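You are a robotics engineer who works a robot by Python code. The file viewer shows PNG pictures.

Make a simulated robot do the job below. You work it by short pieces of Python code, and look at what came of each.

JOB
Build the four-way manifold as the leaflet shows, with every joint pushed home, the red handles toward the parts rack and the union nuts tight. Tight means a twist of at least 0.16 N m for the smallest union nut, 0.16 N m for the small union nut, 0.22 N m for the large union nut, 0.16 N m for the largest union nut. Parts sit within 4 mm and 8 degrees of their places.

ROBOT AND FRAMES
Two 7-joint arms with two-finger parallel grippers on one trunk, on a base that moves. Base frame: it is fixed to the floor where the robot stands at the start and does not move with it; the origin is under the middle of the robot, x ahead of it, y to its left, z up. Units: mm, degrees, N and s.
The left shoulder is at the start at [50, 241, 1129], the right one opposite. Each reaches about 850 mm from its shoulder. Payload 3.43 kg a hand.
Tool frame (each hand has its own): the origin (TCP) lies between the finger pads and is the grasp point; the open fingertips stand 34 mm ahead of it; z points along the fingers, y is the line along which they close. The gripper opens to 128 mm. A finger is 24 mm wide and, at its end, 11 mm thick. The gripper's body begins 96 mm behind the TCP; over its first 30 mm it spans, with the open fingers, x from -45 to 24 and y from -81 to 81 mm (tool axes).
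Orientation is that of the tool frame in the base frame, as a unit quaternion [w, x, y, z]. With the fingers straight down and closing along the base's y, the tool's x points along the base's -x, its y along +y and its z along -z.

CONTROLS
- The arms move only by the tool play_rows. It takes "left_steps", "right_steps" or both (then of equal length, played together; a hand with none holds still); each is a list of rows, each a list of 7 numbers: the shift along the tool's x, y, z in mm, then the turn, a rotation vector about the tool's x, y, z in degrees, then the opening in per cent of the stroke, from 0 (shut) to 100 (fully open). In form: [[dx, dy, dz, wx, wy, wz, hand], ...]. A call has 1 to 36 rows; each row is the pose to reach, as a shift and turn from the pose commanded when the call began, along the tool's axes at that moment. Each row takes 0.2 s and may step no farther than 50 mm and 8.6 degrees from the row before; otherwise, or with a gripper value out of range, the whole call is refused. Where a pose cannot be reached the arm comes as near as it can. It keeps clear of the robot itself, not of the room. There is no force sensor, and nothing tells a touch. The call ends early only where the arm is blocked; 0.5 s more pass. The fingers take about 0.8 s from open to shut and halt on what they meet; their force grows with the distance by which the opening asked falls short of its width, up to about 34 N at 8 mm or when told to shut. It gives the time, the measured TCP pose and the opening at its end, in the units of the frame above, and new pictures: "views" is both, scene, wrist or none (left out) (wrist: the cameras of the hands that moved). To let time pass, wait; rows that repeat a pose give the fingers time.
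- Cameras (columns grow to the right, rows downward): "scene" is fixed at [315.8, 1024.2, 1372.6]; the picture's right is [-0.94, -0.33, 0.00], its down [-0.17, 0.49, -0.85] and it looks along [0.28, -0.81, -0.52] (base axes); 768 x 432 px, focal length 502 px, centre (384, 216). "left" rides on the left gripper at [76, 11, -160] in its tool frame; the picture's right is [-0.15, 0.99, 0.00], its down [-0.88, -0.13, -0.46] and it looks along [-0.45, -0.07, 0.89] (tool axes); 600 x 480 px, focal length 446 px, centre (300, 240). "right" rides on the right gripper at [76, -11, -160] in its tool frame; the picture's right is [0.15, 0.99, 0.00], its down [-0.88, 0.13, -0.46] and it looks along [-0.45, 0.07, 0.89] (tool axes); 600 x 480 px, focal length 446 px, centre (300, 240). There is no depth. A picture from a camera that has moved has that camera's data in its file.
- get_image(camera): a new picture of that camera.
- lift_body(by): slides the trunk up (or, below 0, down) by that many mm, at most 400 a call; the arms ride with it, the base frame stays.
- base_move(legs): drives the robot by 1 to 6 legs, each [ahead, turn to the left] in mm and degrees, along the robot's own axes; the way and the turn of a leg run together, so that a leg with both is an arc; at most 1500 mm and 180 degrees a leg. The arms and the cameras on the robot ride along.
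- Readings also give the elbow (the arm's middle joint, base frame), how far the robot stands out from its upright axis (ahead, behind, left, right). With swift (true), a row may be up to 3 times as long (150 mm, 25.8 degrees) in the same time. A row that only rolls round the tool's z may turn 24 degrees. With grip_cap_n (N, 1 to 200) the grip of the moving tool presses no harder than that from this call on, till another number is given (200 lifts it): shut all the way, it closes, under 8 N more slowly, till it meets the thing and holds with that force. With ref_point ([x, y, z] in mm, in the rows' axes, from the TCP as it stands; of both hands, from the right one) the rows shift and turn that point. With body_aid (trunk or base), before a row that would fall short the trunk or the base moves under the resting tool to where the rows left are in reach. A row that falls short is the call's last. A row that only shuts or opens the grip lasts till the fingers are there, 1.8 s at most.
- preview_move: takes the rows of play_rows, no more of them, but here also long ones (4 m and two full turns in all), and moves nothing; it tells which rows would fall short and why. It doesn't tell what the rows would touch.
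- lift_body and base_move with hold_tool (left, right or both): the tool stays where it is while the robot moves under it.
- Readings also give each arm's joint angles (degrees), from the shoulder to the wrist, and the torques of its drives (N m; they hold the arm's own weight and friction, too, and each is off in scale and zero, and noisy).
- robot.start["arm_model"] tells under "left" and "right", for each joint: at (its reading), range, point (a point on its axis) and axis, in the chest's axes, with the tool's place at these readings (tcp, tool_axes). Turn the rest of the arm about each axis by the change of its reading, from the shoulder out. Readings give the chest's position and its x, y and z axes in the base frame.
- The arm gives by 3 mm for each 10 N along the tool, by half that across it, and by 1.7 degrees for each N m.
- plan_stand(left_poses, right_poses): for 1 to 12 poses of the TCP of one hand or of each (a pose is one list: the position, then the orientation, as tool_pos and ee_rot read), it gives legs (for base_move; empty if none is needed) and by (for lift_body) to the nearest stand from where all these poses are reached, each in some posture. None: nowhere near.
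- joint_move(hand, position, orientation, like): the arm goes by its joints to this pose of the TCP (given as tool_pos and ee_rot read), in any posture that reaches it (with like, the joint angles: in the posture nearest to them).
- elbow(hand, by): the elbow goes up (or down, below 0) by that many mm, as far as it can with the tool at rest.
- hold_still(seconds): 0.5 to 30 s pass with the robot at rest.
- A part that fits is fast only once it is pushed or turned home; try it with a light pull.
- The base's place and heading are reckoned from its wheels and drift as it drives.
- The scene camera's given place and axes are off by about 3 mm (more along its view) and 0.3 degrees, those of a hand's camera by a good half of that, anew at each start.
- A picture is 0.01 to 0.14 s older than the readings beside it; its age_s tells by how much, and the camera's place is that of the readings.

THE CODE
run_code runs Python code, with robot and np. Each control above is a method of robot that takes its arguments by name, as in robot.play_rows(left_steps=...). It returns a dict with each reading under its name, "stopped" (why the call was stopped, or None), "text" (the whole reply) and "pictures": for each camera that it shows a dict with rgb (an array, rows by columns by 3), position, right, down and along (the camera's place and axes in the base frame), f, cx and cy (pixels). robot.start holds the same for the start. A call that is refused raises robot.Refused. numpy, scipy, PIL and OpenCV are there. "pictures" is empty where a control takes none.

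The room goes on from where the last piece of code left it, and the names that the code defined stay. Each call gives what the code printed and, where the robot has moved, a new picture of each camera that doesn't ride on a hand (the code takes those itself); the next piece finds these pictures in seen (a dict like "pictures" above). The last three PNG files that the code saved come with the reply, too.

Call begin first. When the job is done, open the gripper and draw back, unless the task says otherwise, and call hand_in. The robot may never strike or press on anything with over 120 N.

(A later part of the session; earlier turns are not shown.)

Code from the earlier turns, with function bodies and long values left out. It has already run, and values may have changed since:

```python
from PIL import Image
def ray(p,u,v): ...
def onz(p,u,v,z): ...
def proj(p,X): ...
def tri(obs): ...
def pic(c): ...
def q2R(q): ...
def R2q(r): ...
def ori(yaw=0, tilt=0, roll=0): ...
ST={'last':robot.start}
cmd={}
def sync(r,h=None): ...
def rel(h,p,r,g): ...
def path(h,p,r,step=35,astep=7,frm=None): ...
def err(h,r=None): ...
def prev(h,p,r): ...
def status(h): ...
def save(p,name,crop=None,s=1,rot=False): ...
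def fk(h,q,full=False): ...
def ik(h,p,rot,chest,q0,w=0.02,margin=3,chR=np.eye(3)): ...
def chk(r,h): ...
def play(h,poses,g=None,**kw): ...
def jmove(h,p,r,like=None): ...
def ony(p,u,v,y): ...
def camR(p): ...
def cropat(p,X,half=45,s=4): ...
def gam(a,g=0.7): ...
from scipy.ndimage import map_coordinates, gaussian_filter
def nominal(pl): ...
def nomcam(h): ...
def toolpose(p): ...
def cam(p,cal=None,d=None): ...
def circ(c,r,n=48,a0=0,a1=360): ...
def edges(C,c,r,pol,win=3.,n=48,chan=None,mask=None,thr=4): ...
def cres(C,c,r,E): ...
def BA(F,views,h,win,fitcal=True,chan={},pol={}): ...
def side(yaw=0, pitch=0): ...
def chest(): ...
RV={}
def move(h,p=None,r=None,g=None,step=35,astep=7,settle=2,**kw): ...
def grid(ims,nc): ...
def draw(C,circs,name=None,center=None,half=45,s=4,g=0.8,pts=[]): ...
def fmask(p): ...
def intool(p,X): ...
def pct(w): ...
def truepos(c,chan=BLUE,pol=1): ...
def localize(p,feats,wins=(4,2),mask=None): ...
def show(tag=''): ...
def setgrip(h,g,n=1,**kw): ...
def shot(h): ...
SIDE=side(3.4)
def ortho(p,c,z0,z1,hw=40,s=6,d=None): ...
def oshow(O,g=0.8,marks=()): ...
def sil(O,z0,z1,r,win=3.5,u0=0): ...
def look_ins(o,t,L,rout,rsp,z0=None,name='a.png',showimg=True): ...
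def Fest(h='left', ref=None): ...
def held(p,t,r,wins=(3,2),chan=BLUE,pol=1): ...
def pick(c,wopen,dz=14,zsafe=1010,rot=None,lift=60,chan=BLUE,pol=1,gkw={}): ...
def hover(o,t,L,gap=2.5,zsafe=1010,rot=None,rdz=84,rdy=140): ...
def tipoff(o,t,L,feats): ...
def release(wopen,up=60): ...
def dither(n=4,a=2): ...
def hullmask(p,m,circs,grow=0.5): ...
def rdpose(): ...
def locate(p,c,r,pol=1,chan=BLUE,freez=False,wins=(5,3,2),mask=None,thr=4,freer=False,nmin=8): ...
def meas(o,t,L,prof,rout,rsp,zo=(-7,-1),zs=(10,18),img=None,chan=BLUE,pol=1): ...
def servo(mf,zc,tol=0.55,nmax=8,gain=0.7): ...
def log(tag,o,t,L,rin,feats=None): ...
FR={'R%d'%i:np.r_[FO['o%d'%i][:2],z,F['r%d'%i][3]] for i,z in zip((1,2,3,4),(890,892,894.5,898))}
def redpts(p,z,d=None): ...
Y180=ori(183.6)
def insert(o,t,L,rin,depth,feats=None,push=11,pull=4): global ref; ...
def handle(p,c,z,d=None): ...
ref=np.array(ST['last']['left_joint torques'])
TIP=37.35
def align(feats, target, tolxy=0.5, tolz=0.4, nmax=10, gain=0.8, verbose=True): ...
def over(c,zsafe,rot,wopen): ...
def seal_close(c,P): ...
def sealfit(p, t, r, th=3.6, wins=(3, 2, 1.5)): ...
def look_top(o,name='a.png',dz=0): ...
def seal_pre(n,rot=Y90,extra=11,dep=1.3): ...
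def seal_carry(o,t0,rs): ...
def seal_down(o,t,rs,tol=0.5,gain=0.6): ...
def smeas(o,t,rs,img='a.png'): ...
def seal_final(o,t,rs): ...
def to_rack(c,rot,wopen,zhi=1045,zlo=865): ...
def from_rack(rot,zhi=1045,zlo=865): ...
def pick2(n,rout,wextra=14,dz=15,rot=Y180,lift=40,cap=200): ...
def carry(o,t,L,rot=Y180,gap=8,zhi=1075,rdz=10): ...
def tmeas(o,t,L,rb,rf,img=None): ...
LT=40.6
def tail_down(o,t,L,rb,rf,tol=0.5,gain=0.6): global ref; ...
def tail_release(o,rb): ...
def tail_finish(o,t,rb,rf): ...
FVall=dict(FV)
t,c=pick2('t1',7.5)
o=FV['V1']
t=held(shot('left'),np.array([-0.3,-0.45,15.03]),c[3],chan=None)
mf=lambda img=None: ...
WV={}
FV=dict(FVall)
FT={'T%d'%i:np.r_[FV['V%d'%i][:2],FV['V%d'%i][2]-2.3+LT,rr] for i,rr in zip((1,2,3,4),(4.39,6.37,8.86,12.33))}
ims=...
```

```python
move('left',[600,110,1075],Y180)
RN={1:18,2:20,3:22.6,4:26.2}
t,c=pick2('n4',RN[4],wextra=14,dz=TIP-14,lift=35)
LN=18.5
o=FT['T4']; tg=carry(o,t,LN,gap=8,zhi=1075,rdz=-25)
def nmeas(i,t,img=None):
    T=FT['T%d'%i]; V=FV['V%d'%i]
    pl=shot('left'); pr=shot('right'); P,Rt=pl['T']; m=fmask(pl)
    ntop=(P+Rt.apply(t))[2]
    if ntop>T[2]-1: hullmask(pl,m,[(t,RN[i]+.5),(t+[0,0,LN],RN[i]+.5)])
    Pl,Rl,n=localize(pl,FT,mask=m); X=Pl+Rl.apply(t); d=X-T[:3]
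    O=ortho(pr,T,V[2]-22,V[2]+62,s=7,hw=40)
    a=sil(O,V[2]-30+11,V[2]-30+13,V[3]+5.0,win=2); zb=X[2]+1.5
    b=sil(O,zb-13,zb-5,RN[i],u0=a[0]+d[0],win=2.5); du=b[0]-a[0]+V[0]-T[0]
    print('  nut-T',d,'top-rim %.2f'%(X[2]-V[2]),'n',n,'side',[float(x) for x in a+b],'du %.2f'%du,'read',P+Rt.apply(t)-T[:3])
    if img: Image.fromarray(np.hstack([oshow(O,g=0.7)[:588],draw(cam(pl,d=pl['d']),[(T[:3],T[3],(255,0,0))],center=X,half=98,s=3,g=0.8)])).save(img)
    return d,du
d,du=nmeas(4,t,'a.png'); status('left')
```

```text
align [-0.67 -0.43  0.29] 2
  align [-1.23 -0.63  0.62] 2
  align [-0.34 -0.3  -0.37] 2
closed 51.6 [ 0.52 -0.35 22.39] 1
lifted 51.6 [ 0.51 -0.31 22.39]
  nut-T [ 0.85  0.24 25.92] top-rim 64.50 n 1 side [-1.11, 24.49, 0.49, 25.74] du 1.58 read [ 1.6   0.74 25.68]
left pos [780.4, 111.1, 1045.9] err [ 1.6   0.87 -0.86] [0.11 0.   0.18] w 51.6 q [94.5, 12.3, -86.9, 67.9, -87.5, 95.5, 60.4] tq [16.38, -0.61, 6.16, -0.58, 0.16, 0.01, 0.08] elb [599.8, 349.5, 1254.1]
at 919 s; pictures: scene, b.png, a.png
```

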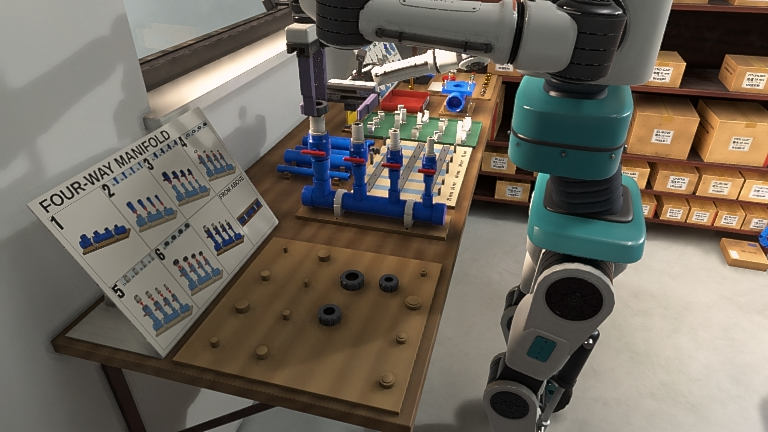

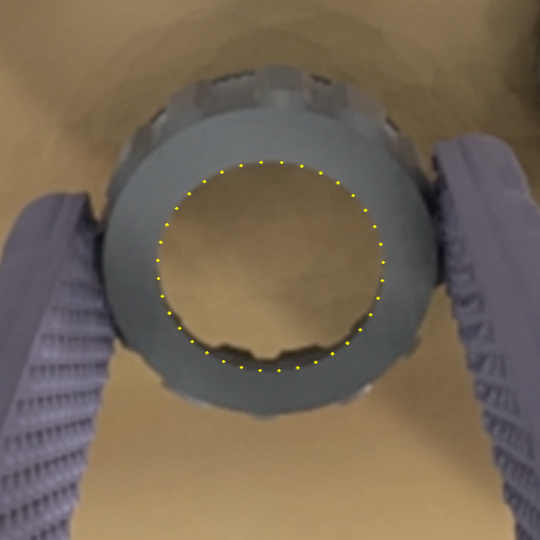

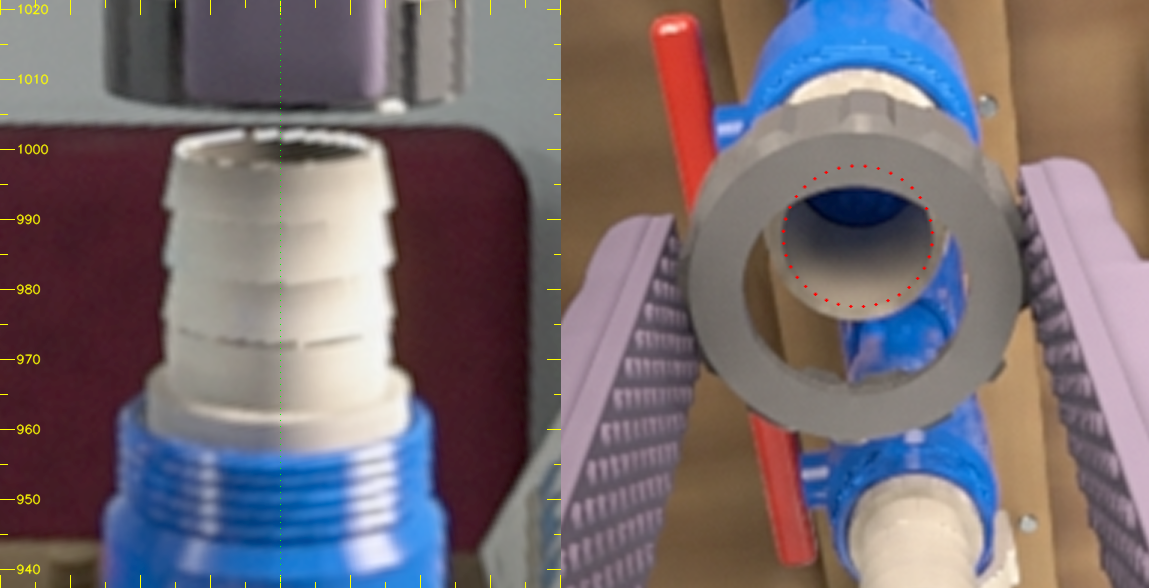

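```python
def nservo(i,t,zt,tol=0.5,gain=0.6,nmax=10,img='a.png',dxy=np.zeros(2)):
    for k in range(nmax):
        d,du=nmeas(i,t,img)
        if abs(du-d[0])<1.5: d[0]=(d[0]+du)/2
        d[:2]-=dxy
        if np.hypot(d[0],d[1])<tol and abs(d[2]-zt)<1.5: return d
        move('left',cmd['left'][0]-[d[0]*gain,d[1]*gain,(d[2]-zt)*(1 if abs(d[2]-zt)>4 else 0.7)],step=2)
    return d
d=nservo(4,t,6)
```

```text
nut-T [ 0.84  0.24 25.92] top-rim 64.50 n 1 side [-1.13, 24.49, 0.48, 25.74] du 1.59 read [ 1.6   0.74 25.68]
  nut-T [-1.64  1.01  5.09] top-rim 43.67 n 0 side [-1.18, 24.57, -0.95, 26.53] du 0.21 read [-1.64  1.01  5.09]
  nut-T [0.55 0.34 5.83] top-rim 44.41 n 0 side [-0.98, 24.48, 0.36, 26.59] du 1.32 read [0.55 0.34 5.83]
  nut-T [ 1.15 -0.5   6.75] top-rim 45.32 n 0 side [-0.96, 24.45, 0.64, 26.7] du 1.58 read [ 1.15 -0.5   6.75]
  nut-T [-0.59 -0.31  6.13] top-rim 44.70 n 0 side [-1.16, 24.52, -0.65, 26.64] du 0.49 read [-0.59 -0.31  6.13]
at 924 s; pictures: scene, a.png
```

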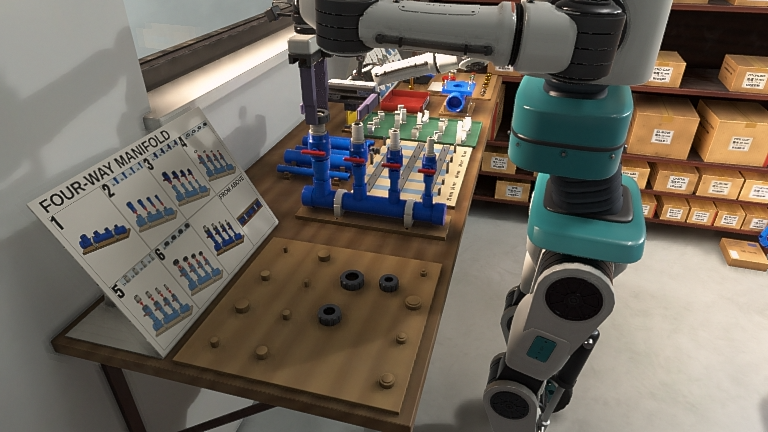

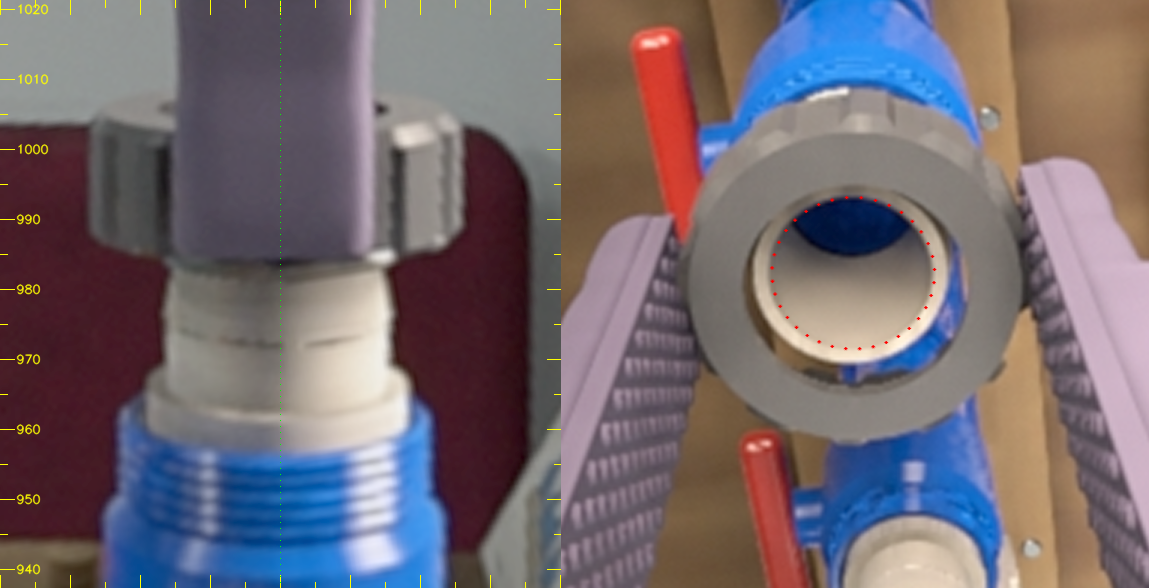

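```python
def nmeas(i,t,img=None,verbose=True):
    T=FT['T%d'%i]; V=FV['V%d'%i]
    pl=shot('left'); pr=shot('right'); P,Rt=pl['T']; m=fmask(pl)
    ntop=(P+Rt.apply(t))[2]
    if ntop>T[2]-1:
        m2=hullmask(pl,m.copy(),[(t,RN[i]+.5),(t+[0,0,LN],RN[i]+.5)])
        h=1-hullmask(pl,np.ones_like(m),[(t,HR[i]-1.2)],grow=0); m=np.maximum(m2,h*m)
    Pl,Rl,n=localize(pl,FT,mask=m); X=Pl+Rl.apply(t); d=X-T[:3]
    O=ortho(pr,T,V[2]-22,V[2]+62,s=7,hw=40)
    a=sil(O,V[2]-30+11,V[2]-30+13,V[3]+5.0,win=2); zb=X[2]+1.5
    b=sil(O,zb-13,zb-5,RN[i],u0=a[0]+d[0],win=2.5); du=b[0]-a[0]+V[0]-T[0]
    if verbose: print('  nut-T',d,'top-rim %.2f'%(X[2]-V[2]),'n',n,'side',[float(x) for x in a+b],'du %.2f'%du,'read',P+Rt.apply(t)-T[:3],'ez %.1f'%(Pl[2]-cmd['left'][0][2]),'F',Fest(ref=ref).round(1))
    if img: Image.fromarray(np.hstack([oshow(O,g=0.7)[:588],draw(cam(pl,d=pl['d']),[(T[:3],T[3],(255,0,0))],center=X,half=98,s=3,g=0.8)])).save(img)
    return d,du
HR={1:8.4,2:10.5,3:13,4:16.5}
ref=np.array(ST['last']['left_joint torques'])
d,du=nmeas(4,t)
for zt in (-2,-9,-15,-19,-22,-25):
    move('left',cmd['left'][0]-[d[0]*.5,d[1]*.5,d[2]-zt],step=1.5); d,du=nmeas(4,t,'a.png')
    if d[2]-zt>2.2: print('contact'); break
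```

```text
nut-T [-0.92 -0.72  5.21] top-rim 43.78 n 1 side [-1.13, 24.51, -0.67, 26.64] du 0.44 read [-0.59 -0.31  6.13] ez -1.6 F [0. 0. 0.]
  nut-T [-0.62 -0.93 -1.83] top-rim 36.74 n 1 side [-0.92, 24.49, -0.33, 26.67] du 0.57 read [-0.03  0.1  -1.82] ez -1.4 F [-0.9  1.6  1.9]
  nut-T [-0.28  0.29 -9.64] top-rim 28.93 n 1 side [-0.98, 24.47, 0.02, 26.52] du 0.98 read [ 0.05  1.17 -9.14] ez -2.1 F [-0.5  1.6  1.2]
  nut-T [  0.26  -0.71 -14.92] top-rim 23.65 n 1 side [-0.96, 24.48, 0.73, 26.66] du 1.67 read [  0.82  -0.35 -14.72] ez -2.0 F [-0.4  0.1  0.5]
  nut-T [  0.17   0.31 -19.31] top-rim 19.27 n 1 side [-0.78, 24.49, 0.81, 26.55] du 1.57 read [  0.92   1.11 -18.72] ez -2.3 F [-0.2  0.5  0.5]
  nut-T [ -0.42  -0.06 -21.74] top-rim 16.84 n 1 side [-0.64, 24.49, 0.51, 26.59] du 1.13 read [  0.38   0.54 -21.5 ] ez -2.0 F [0.3 1.7 0.4]
  nut-T [ -0.91  -0.36 -23.93] top-rim 14.65 n 1 side [-0.55, 24.39, 0.17, 26.59] du 0.70 read [  0.     0.09 -23.19] ez -1.0 F [ 1.2  1.7 -1.4]
at 931 s; pictures: scene, a.png
```

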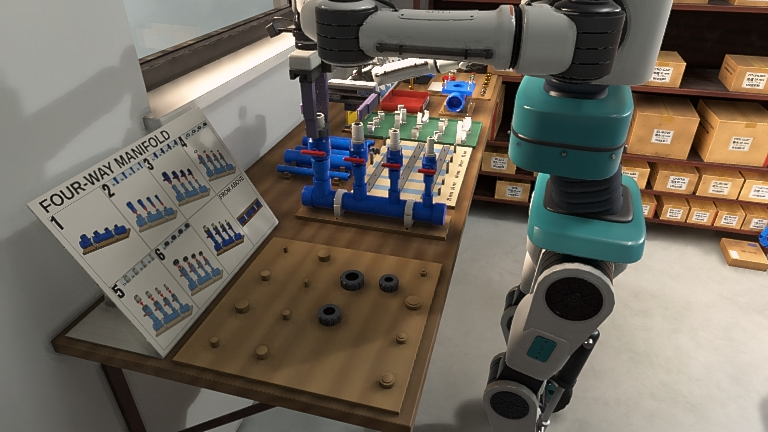

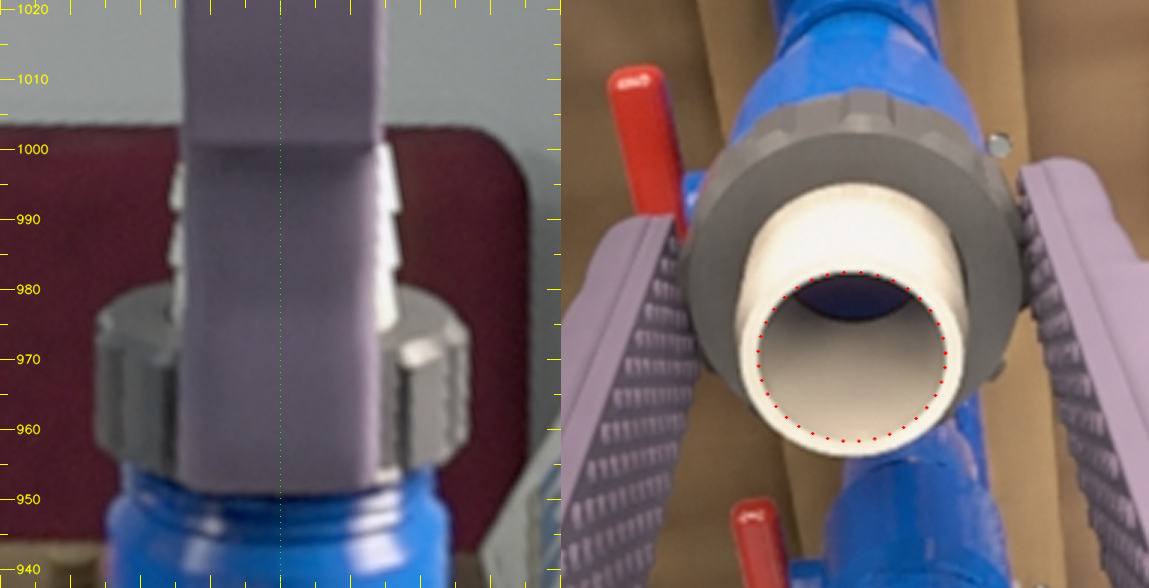

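```python
move('left',cmd['left'][0]-[0.8,0,1.5],step=1); d,du=nmeas(4,t)
move('left',cmd['left'][0]-[0,0,2],step=1); d,du=nmeas(4,t,'a.png')
def tq7(n=4):
    v=[]
    for k in range(n):
        r=robot.hold_still(seconds=0.5); ST['last']=r; v.append(r['left_joint torques'][6])
    return round(float(np.mean(v)),3),v
print(tq7(6),err('left'))
```

```text
nut-T [ -0.75  -0.39 -23.53] top-rim 15.05 n 1 side [-0.82, 24.7, 0.1, 26.6] du 0.90 read [ -0.03   0.09 -23.2 ] ez 0.9 F [ 0.5  1.1 -3.7]
  nut-T [ -0.92  -0.32 -23.91] top-rim 14.67 n 1 side [-1.08, 24.2, -0.51, 26.59] du 0.55 read [ -0.05   0.02 -23.14] ez 2.5 F [ 1.5 -1.2 -7.2]
(0.087, [0.1, 0.09, 0.08, 0.1, 0.1, 0.05]) (array([ 1.92, -0.08,  3.29]), array([0.23, 0.12, 0.18]))
at 936 s; pictures: scene, a.png
```

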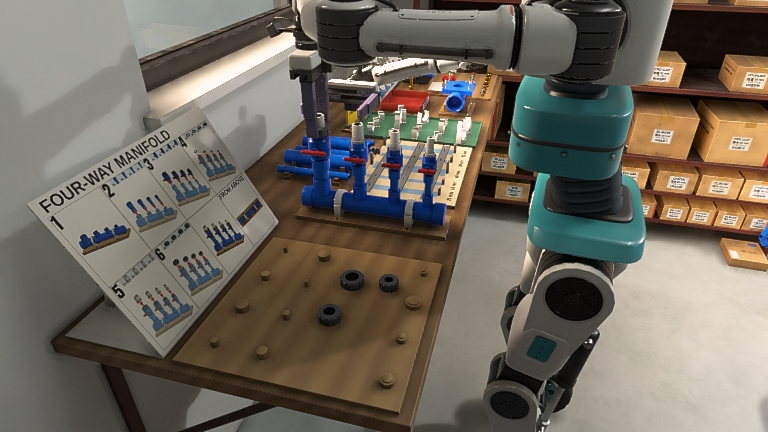

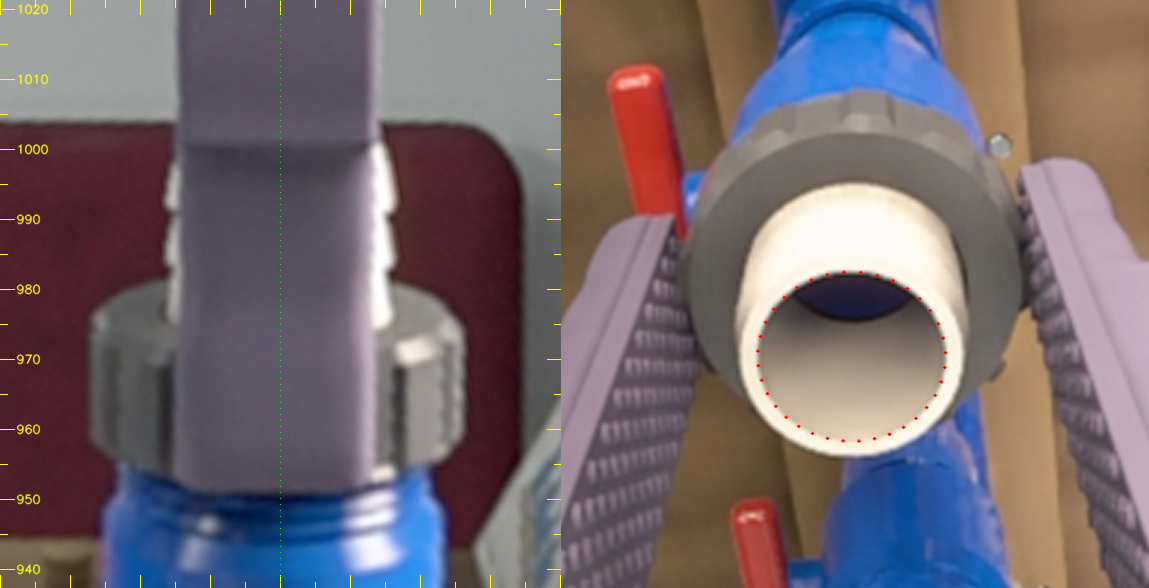

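```python
yaw=183.6
def turn(dyaw,dz=0,dxy=(0,0),astep=10,settle=2,**kw):
    global yaw
    p0=cmd['left'][0].copy(); n=int(np.ceil(abs(dyaw)/astep)); y0=yaw
    poses=[(p0+np.array([dxy[0],dxy[1],dz])*k/n,ori(y0+dyaw*k/n)) for k in range(1,n+1)]
    r=play('left',poses+[poses[-1]]*settle,**kw); yaw=y0+dyaw; return r
def nstat(i,t,tag='',img=None):
    T=FT['T%d'%i]; V=FV['V%d'%i]
    pl=shot('left'); Pl,Rl,n=localize(pl,FT); r=ST['last']
    t2=held_nut(pl,t,i); X=Pl+Rl.apply(t)
    print(tag,'yaw %.0f'%yaw,'top-rim %.2f'%(X[2]-V[2]),'xy',X[:2]-V[:2],'n',n,'e',Pl-cmd['left'][0],'eyaw %.2f'%((Rl*cmd['left'][1].inv()).as_rotvec(degrees=True)[2]),'t7',r['left_joint torques'][6],'w',r['left_grip_width'],'rib %.1f'%t2,'j7',r['left_joint angles'][6])
    if img:
        pr=shot('right'); O=ortho(pr,T,V[2]-40,V[2]+44,s=7,hw=40)
        Image.fromarray(np.hstack([oshow(O,g=0.7)[:588],draw(cam(pl,d=pl['d']),[],center=X,half=98,s=3,g=0.8)])).save(img)
    return X[2]-V[2],Pl
def held_nut(pl,t,i):
    # phase of the 12 ribs in the tool frame, from the outer band of the nut on the camera's side
    C=cam(pl); P,Rt=pl['T']; a=np.radians(np.arange(-45,45,0.5)); g=pl['rgb'].astype(float).mean(2); pr=0
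    for dz in (3,5,7,9,11):
        X=P+Rt.apply(t+np.stack([(RN[i]-0.7)*np.cos(a),-(RN[i]-0.7)*np.sin(a),np.full(len(a),dz)],1)); U=proj(C,X)
        pr=pr+map_coordinates(g,[U[:,1],U[:,0]],order=1)
    pr=pr-np.polyval(np.polyfit(a,pr,2),a)
    return np.degrees(np.angle((pr*np.exp(12j*a)).sum()))/12
setgrip('left',0,grip_cap_n=15,n=3)
nstat(4,t)
for k in range(4):
    turn(-30,dz=-0.25,astep=8); nstat(4,t,img='a.png')
```

```text
yaw 184 top-rim 15.10 xy [-0.76 -0.39] n 1 e [ 0.3  -0.7   2.98] eyaw 0.28 t7 0.1 w 52.1 rib -8.8 j7 60.7
 yaw 154 top-rim 14.62 xy [-0.77 -0.26] n 1 e [ 0.09 -0.17  2.75] eyaw 0.31 t7 -0.01 w 52.1 rib -4.8 j7 31.0
 yaw 124 top-rim 14.28 xy [-0.77 -0.11] n 1 e [0.14 0.34 2.66] eyaw 0.18 t7 0.02 w 52.1 rib -4.9 j7 0.9
 yaw 94 top-rim 14.36 xy [-0.68 -0.2 ] n 2 e [0.41 0.49 2.99] eyaw 0.39 t7 -0.02 w 52.1 rib -5.5 j7 -28.8
 yaw 64 top-rim 14.43 xy [-0.62 -0.3 ] n 2 e [0.77 0.55 3.31] eyaw 0.20 t7 -0.05 w 52.1 rib -7.6 j7 -59.0
at 942 s; pictures: scene, a.png
```

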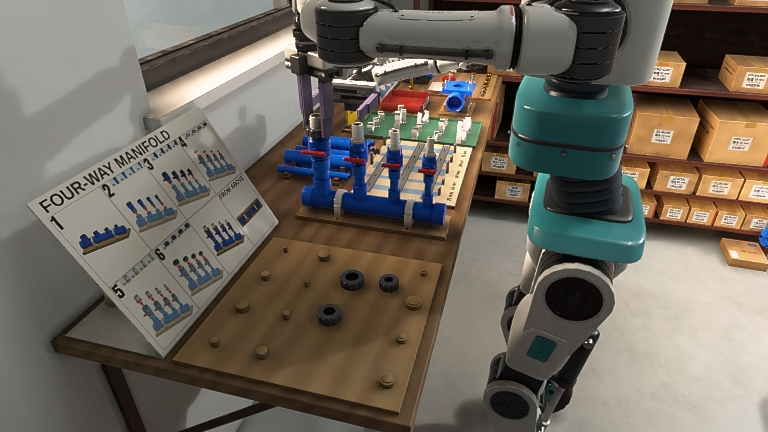

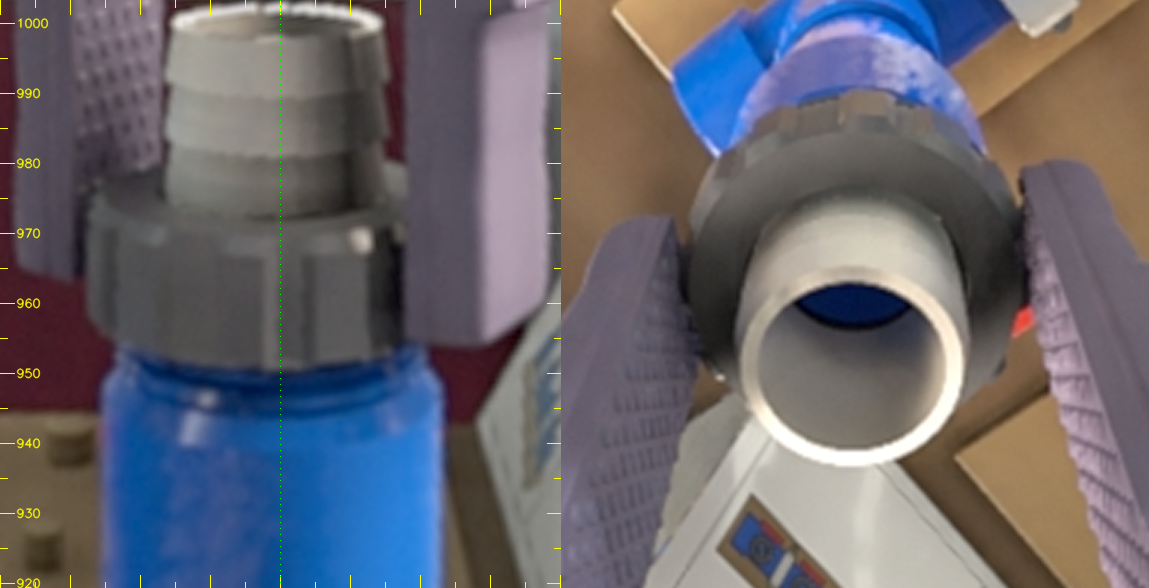

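```python
def nut_edge(i,pr=None):
    # height of the nut's lower edge (near side) in the side view, relative to the valve body's lower edge
    T=FT['T%d'%i]; V=FV['V%d'%i]; pr=pr or shot('right')
    O=ortho(pr,V,V[2]-75,V[2]+12,s=8,hw=30); im=O['img'].astype(float); zs=O['zs']
    u0=sil(O,V[2]-30,V[2]-24,V[3]+5,win=3)[0]; m=np.abs(O['us']-u0)<4
    b=(im[:,m,2]-im[:,m,0]).mean(1)/(im[:,m].sum(2).mean(1)+20); b=gaussian_filter(b,2)
    k=np.argmax(b>0.2); 
    return round(float(zs[k]-V[2]),2),O
print(nut_edge(4)[0])
for k in range(2):
    turn(-30,dz=-0.25,astep=8); nstat(4,t)
def regrip_back(i,dy,wopen,dz=0,dxy=(0,0)):
    setgrip('left',pct(wopen),n=2)
    turn(dy,dz=dz,dxy=dxy,astep=20)
move('left',cmd['left'][0]+[0,0,2.5]); 
regrip_back(4,90,62); print(nut_edge(4)[0]); nstat(4,t,img='a.png')
```

```text
-9.0
 yaw 34 top-rim 14.44 xy [-0.63 -0.3 ] n 1 e [1.06 0.45 3.57] eyaw 0.32 t7 0.06 w 52.1 rib -8.2 j7 -88.9
 yaw 4 top-rim 14.15 xy [-0.61 -0.33] n 1 e [1.26 0.2  3.54] eyaw 0.50 t7 0.1 w 52.1 rib -5.0 j7 -118.6
-9.75
 yaw 94 top-rim 11.35 xy [-1.21 -0.08] n 2 e [-0.03  0.5  -1.76] eyaw 0.23 t7 0.05 w 61.7 rib -2.3 j7 -28.7
at 948 s; pictures: scene, a.png
```

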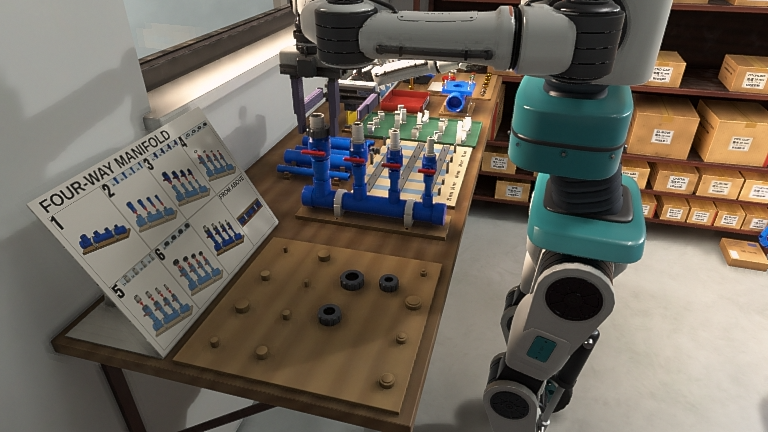

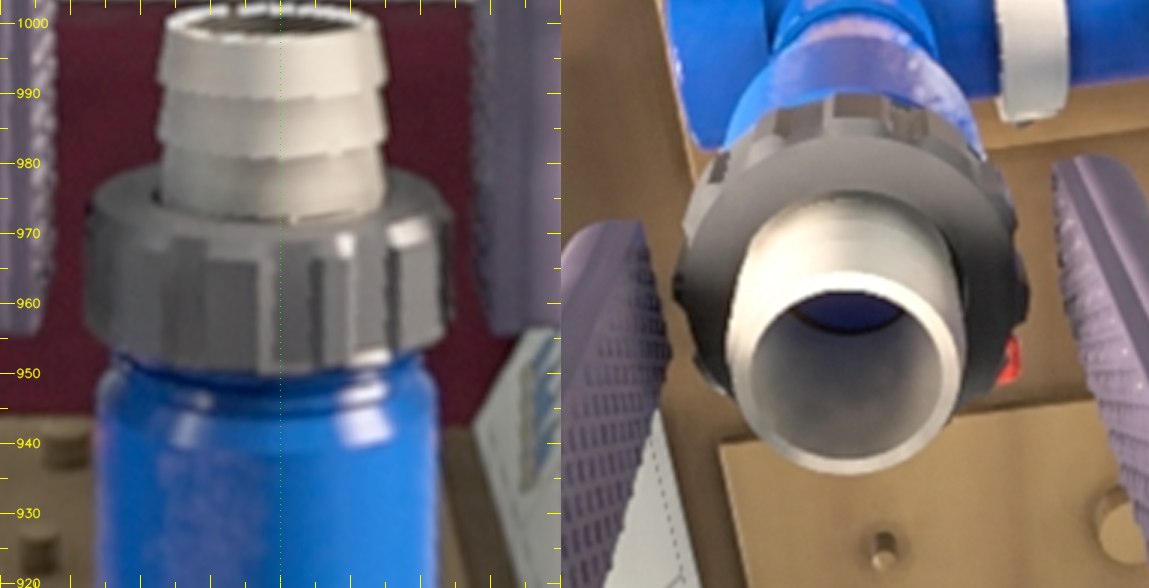

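```python
def nut_edge(i,pr=None):
    V=FV['V%d'%i]; pr=pr or shot('right')
    O=ortho(pr,V,V[2]-80,V[2]+12,s=8,hw=32); im=O['img'].astype(float); zs=O['zs']
    u0=sil(O,V[2]-30,V[2]-24,V[3]+5,win=3)[0]; m=np.abs(O['us']-u0)<4
    b=(im[:,m,2]-im[:,m,0]).mean(1)/(im[:,m].sum(2).mean(1)+20); b=gaussian_filter(b,2)
    k=np.argmax(b>0.2)
    g=gaussian_filter(im[:,m].sum(2).mean(1),3); zr=FR['R%d'%i][2]; w=(zs>zr-10)&(zs<zr+5); kr=np.where(w)[0][np.argmin(g[w])]
    return round(float(zs[k]-V[2]),2),round(float(zs[k]-zs[kr]),2)
def t7avg(n=3):
    v=[ST['last']['left_joint torques'][6]]
    for k in range(n-1):
        r=robot.hold_still(seconds=0.5); ST['last']=r; v.append(r['left_joint torques'][6])
    return float(np.mean(v))
def pose_nut(i,top):
    # open fingers: put the tool on the valve axis, tips 13 mm below the nut's top
    V=FV['V%d'%i]; off=ori(yaw).apply([0,0.4,0]); tgt=np.array([V[0]+off[0],V[1]+off[1],V[2]+top+TIP-13])
    for k in range(4):
        P=shot('left')['T'][0]; d=P-tgt
        if np.hypot(d[0],d[1])<0.8 and abs(d[2])<1.2: break
        move('left',cmd['left'][0]-0.7*d)
    return d
T0=0.07
def stroke(i,top,cap,total=270,stepdeg=22.5,thr=0.2,pitch=3.0):
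    pose_nut(i,top)
    setgrip('left',0,grip_cap_n=cap); setgrip('left',0,n=2)
    done=0; out=[]
    while done<total-1:
        turn(-stepdeg,dz=-pitch*stepdeg/360,astep=8); done+=stepdeg; tau=T0-ST['last']['left_joint torques'][6]
        if tau>thr: tau=T0-t7avg(3)
        out.append(round(tau,2))
        if tau>thr: break
    print('stroke',done,out,'w',ST['last']['left_grip_width'],'err',err('left'))
    return done,out[-1]>thr
def back(i,y1,dz=0):
    setgrip('left',pct(2*RN[i]+10),n=2); turn(y1-yaw,dz=dz,astep=20)
print(nut_edge(4))
top=13.5
back(4,273.6); status('left')
done,hit=stroke(4,top,7); top-=3*done/360
back(4,93.6); print(nut_edge(4),top); nstat(4,t,img='a.png')
```

```text
(-9.62, 55.62)
left pos [778.6, 110.1, 993.5] err [ 0.82 -0.38 -1.31] [-0.01  0.16  0.37] w 61.7 q [89.6, 12.9, -89.3, 69.3, -90.5, 90.5, 151.1] tq [16.37, -0.7, 5.97, -0.39, 0.19, 0.12, 0.06] elb [598.7, 355.8, 1225.8]
stroke 270.0 [-0.06, -0.01, -0.06, 0.02, 0.06, 0.05, -0.04, -0.06, 0.02, 0.07, -0.03, -0.04] w 52.5 err (array([ 0.99,  0.62, -1.17]), array([0.22, 0.35, 0.18]))
(-12.0, 53.38) 11.25
 yaw 94 top-rim 13.71 xy [-0.95 -1.04] n 2 e [-0.39  0.07 -0.88] eyaw 0.40 t7 0.12 w 62.3 rib -3.9 j7 -28.8
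at 970 s; pictures: scene, a.png
```

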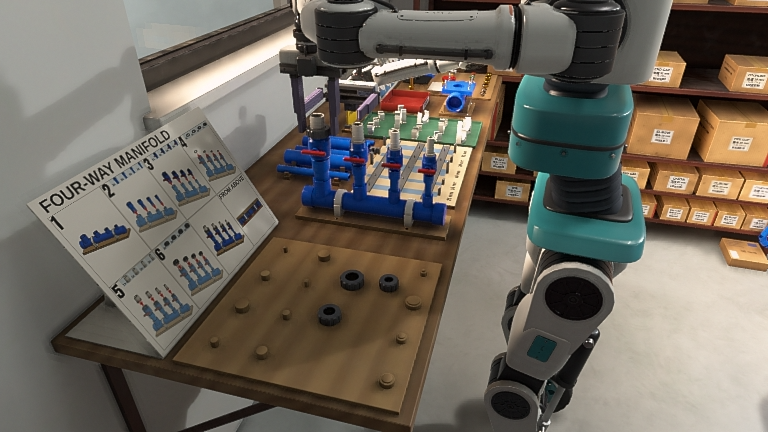

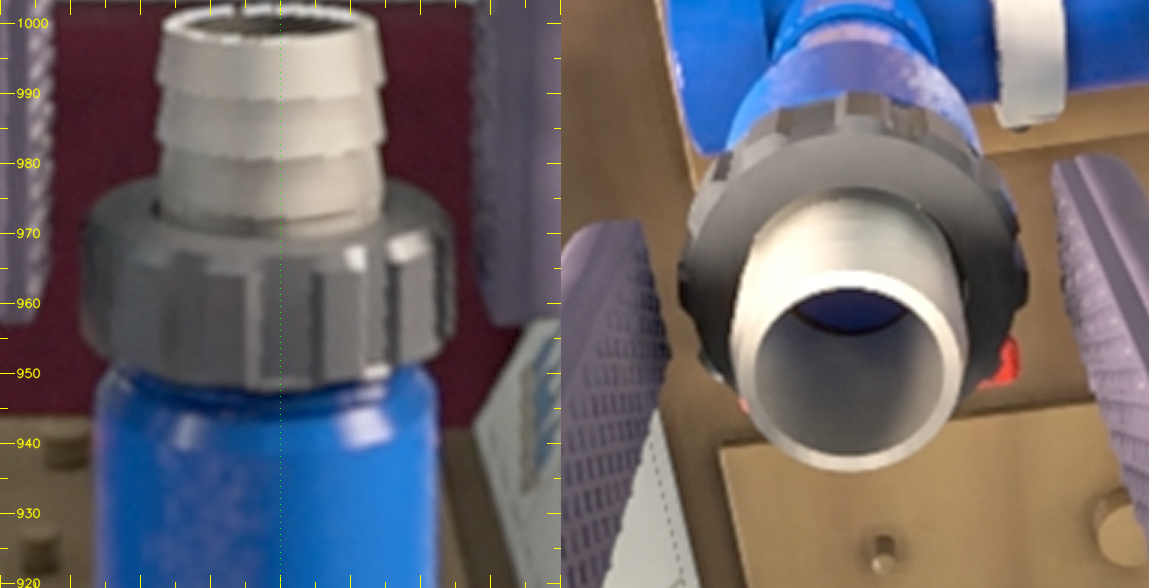

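```python
for k in range(2):
    back(4,273.6)
    done,hit=stroke(4,top,7,thr=0.15); top-=3*done/360
    if hit: break
    back(4,93.6); print(nut_edge(4),top)
nstat(4,t,img='a.png'); print(hit,yaw)
```

```text
stroke 270.0 [0.05, -0.05, -0.01, 0.02, 0.06, 0.04, 0.05, -0.01, -0.01, -0.01, 0.02, 0.06] w 51.8 err (array([-0.22,  1.04, -0.82]), array([-0.47,  0.21, -0.16]))
(-13.12, 51.75) 9.0
stroke 270.0 [-0.03, 0.0, 0.04, 0.04, 0.02, 0.06, 0.03, 0.0, 0.01, 0.0, 0.02, 0.02] w 51.9 err (array([ 0.7 , -0.75, -0.41]), array([0.23, 0.01, 0.07]))
(-15.12, 49.88) 6.75
 yaw 94 top-rim 6.81 xy [-0.81 -1.08] n 2 e [ 0.31 -0.5  -2.01] eyaw 0.12 t7 0.01 w 61.9 rib -0.8 j7 -29.2
False 93.6
at 1014 s; pictures: scene, a.png
```

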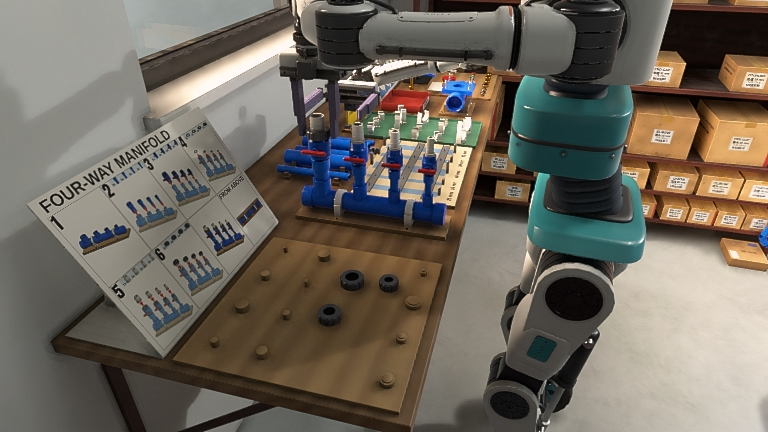

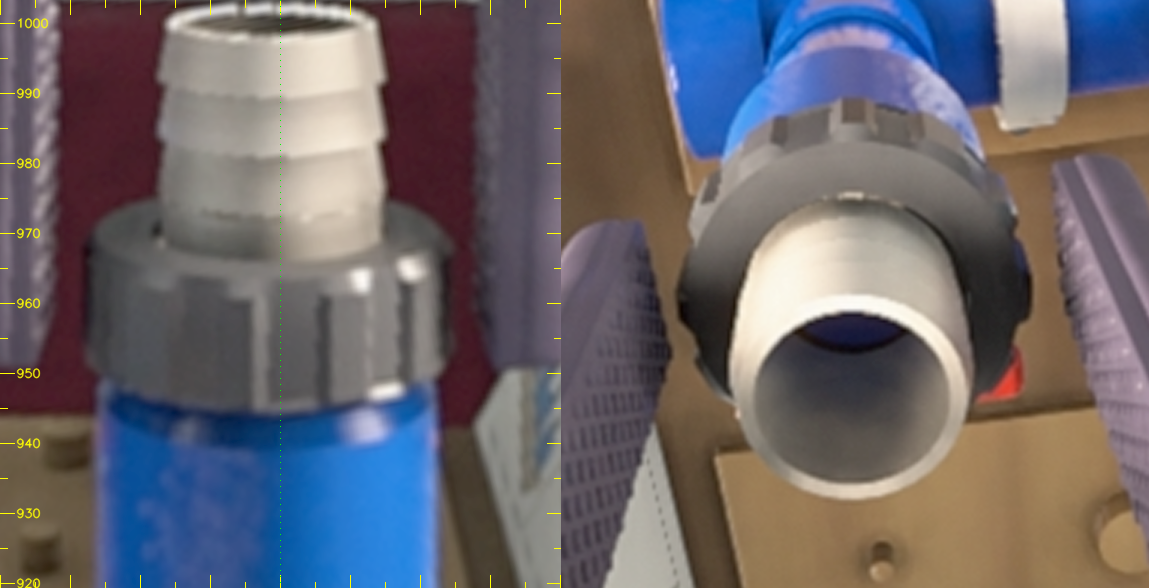

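```python
top=7.9
back(4,273.6)
done,hit=stroke(4,top,7,thr=0.15,stepdeg=13.5,pitch=2.5); top-=2.5*done/360
print(hit,yaw,top); nstat(4,t,img='a.png')
```

```text
stroke 94.5 [-0.03, 0.1, -0.1, -0.05, -0.04, 0.08, 0.22] w 50.8 err (array([-0.21,  0.55, -2.66]), array([0.12, 0.34, 0.21]))
True 179.10000000000002 7.24375
 yaw 179 top-rim 9.11 xy [-1.42 -0.33] n 1 e [-0.97  0.57 -1.76] eyaw 0.28 t7 -0.13 w 50.8 rib 1.9 j7 56.5
at 1029 s; pictures: scene, a.png
```

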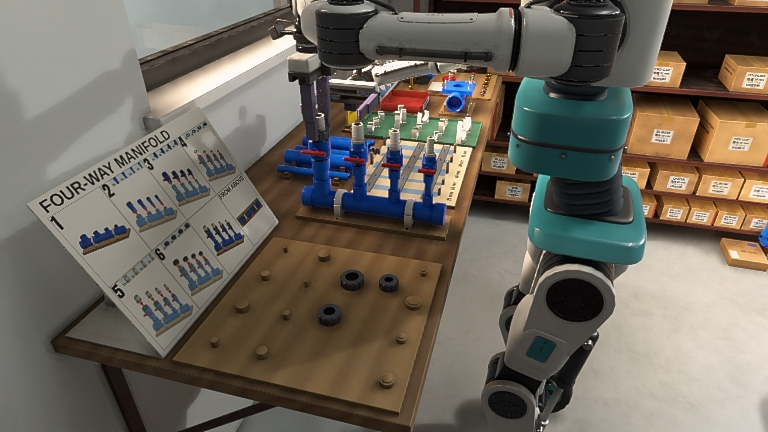

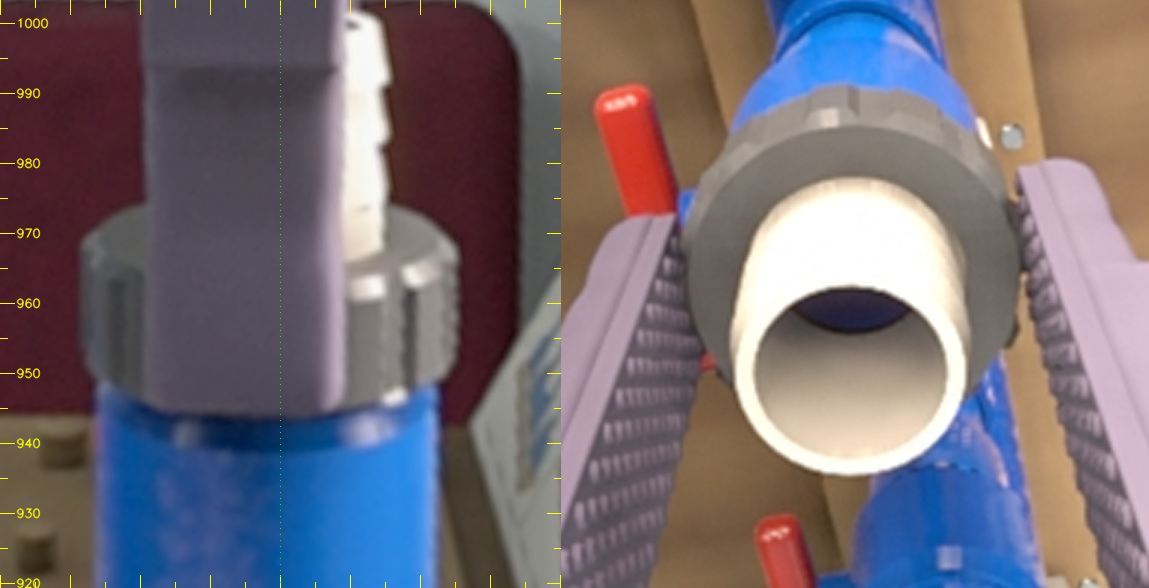

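```python
def hang(i,pl=None):
    # direction of the red handle from the left picture, by its long edges
    V=FV['V%d'%i]; pl=pl or shot('left'); z=V[2]-{1:26,2:28,3:31,4:36}[i]
    X=redpts(pl,z)[:,:2]-V[:2]; X=X[(np.hypot(*X.T)<48)]
    if len(X)<100: return None
    out=[]
    for a in np.arange(75,112,0.5):
        n=np.array([np.cos(np.radians(a)),np.sin(np.radians(a))]); s=X@n; out.append((np.percentile(s,99)-np.percentile(s,1),a))
    return min(out)[1],len(X)
def strip(i):
    V=FV['V%d'%i]; O=ortho(shot('right'),V,V[2]-16,V[2]+8,s=7,hw=32); return gam(O['img'],0.7)
S=[strip(4)]; print('start tau %.3f'%(T0-t7avg(5)),hang(4))
for k in range(5):
    turn(-3,astep=1.5); tau=T0-t7avg(5); S.append(strip(4)); print('yaw %.1f tau %.3f'%(yaw,tau),'w',ST['last']['left_grip_width'],'j7',ST['last']['left_joint angles'][6],hang(4))
    if tau>0.4: break
Image.fromarray(grid(S,2)).save('a.png')
```

```text
start tau 0.220 (np.float64(92.5), 887)
yaw 176.1 tau 0.220 w 51.3 j7 53.6 (np.float64(90.5), 809)
yaw 173.1 tau 0.294 w 51.3 j7 50.6 (np.float64(90.5), 764)
yaw 170.1 tau 0.300 w 51.5 j7 47.8 (np.float64(90.0), 682)
yaw 167.1 tau 0.322 w 52.0 j7 44.8 (np.float64(91.0), 639)
yaw 164.1 tau 0.196 w 52.3 j7 41.7 (np.float64(87.0), 564)
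at 1045 s; pictures: scene, a.png
```

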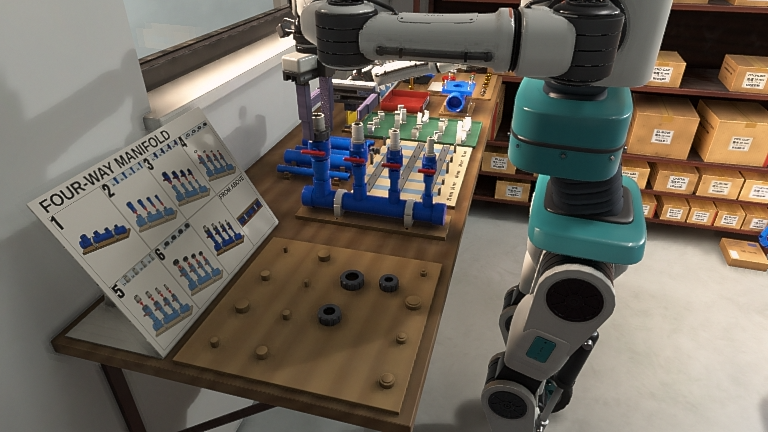

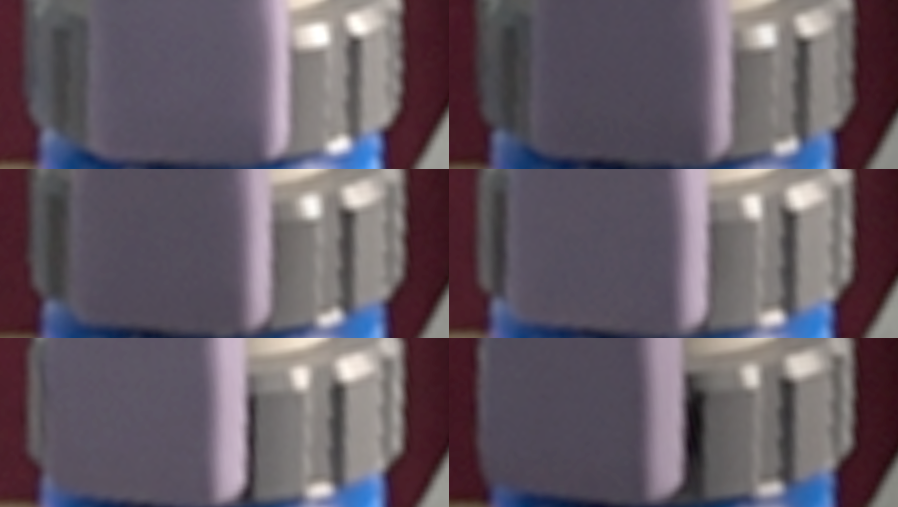

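```python
back(4,273.6); print('zero',t7avg(8))
move('left',cmd['left'][0]+[0,0,45],step=8)
pl=shot('left'); localize(pl,FT); print(hang(4,pl),handle(pl,FV['V4'],FV['V4'][2]-36,pl['d']),handle(pl,FV['V3'],FV['V3'][2]-31,pl['d']))
print(nut_edge(4))
save(pl,'a.png',s=2)
```

```text
zero 0.06125
(np.float64(93.5), 1650) (93.7, 53.7, 10.6, array([-2.8, 34.3]), 1650) (94.0, 47.3, 9.8, array([-2.7, 30.5]), 1213)
(-16.0, 49.25)
at 1053 s; pictures: scene, a.png
```

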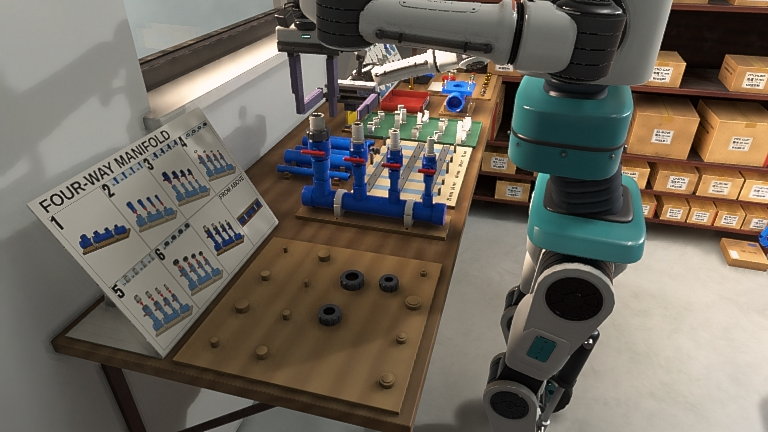

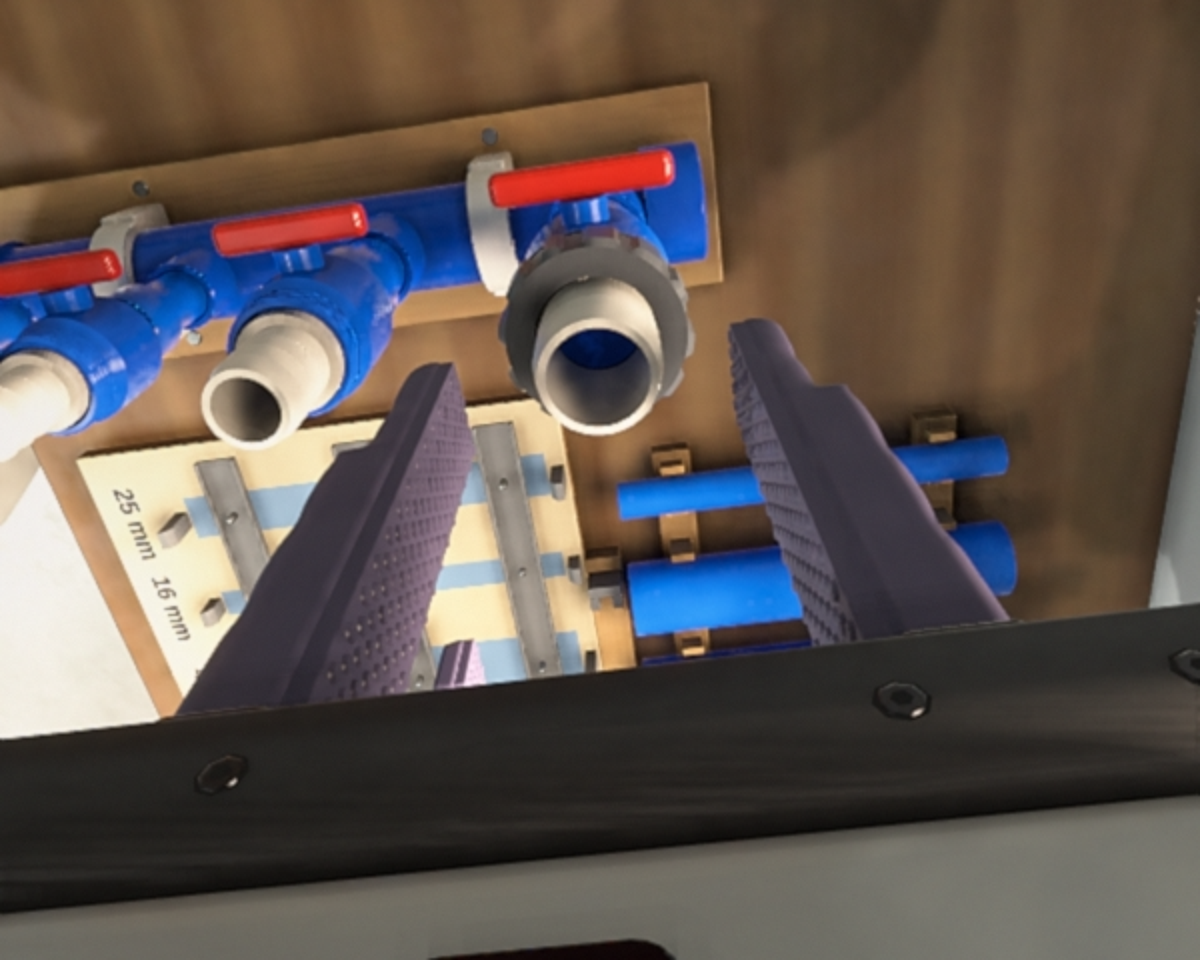

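```python
T0=0.065
move('left',cmd['left'][0]-[0,0,45],step=6)
def snug(i,top,cap,target,stepdeg=2,nmax=14):
    pose_nut(i,top); S=[]
    setgrip('left',0,grip_cap_n=cap); setgrip('left',0,n=2); S.append(strip(i)); best=0
    print('gripped tau %.3f'%(T0-t7avg(4)),'w',ST['last']['left_grip_width'],hang(i))
    for k in range(nmax):
        turn(-stepdeg,astep=1); tau=T0-t7avg(5); S.append(strip(i)); h=hang(i); best=max(best,tau)
        print('yaw %.1f tau %.3f'%(yaw,tau),'w',ST['last']['left_grip_width'],'j7',ST['last']['left_joint angles'][6],h)
        if tau>target: break
        if h and h[0]<91: print('handle turning?'); break
    Image.fromarray(grid(S,3)).save('a.png')
    return best
print(snug(4,7.2,10,0.35,nmax=8))
```

```text
gripped tau -0.010 w 52.3 (np.float64(93.5), 2205)
yaw 271.6 tau 0.241 w 52.2 j7 149.1 (np.float64(93.5), 2221)
yaw 269.6 tau 0.229 w 52.0 j7 147.1 (np.float64(94.0), 2213)
yaw 267.6 tau 0.207 w 51.6 j7 145.0 (np.float64(93.5), 2215)
yaw 265.6 tau 0.159 w 51.0 j7 142.6 (np.float64(94.0), 2205)
yaw 263.6 tau 0.125 w 50.9 j7 140.2 (np.float64(94.0), 2205)
yaw 261.6 tau 0.325 w 50.9 j7 138.8 (np.float64(93.5), 2194)
yaw 259.6 tau 0.391 w 50.8 j7 137.0 (np.float64(93.5), 2253)
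0.391
at 1082 s; pictures: scene, a.png
```

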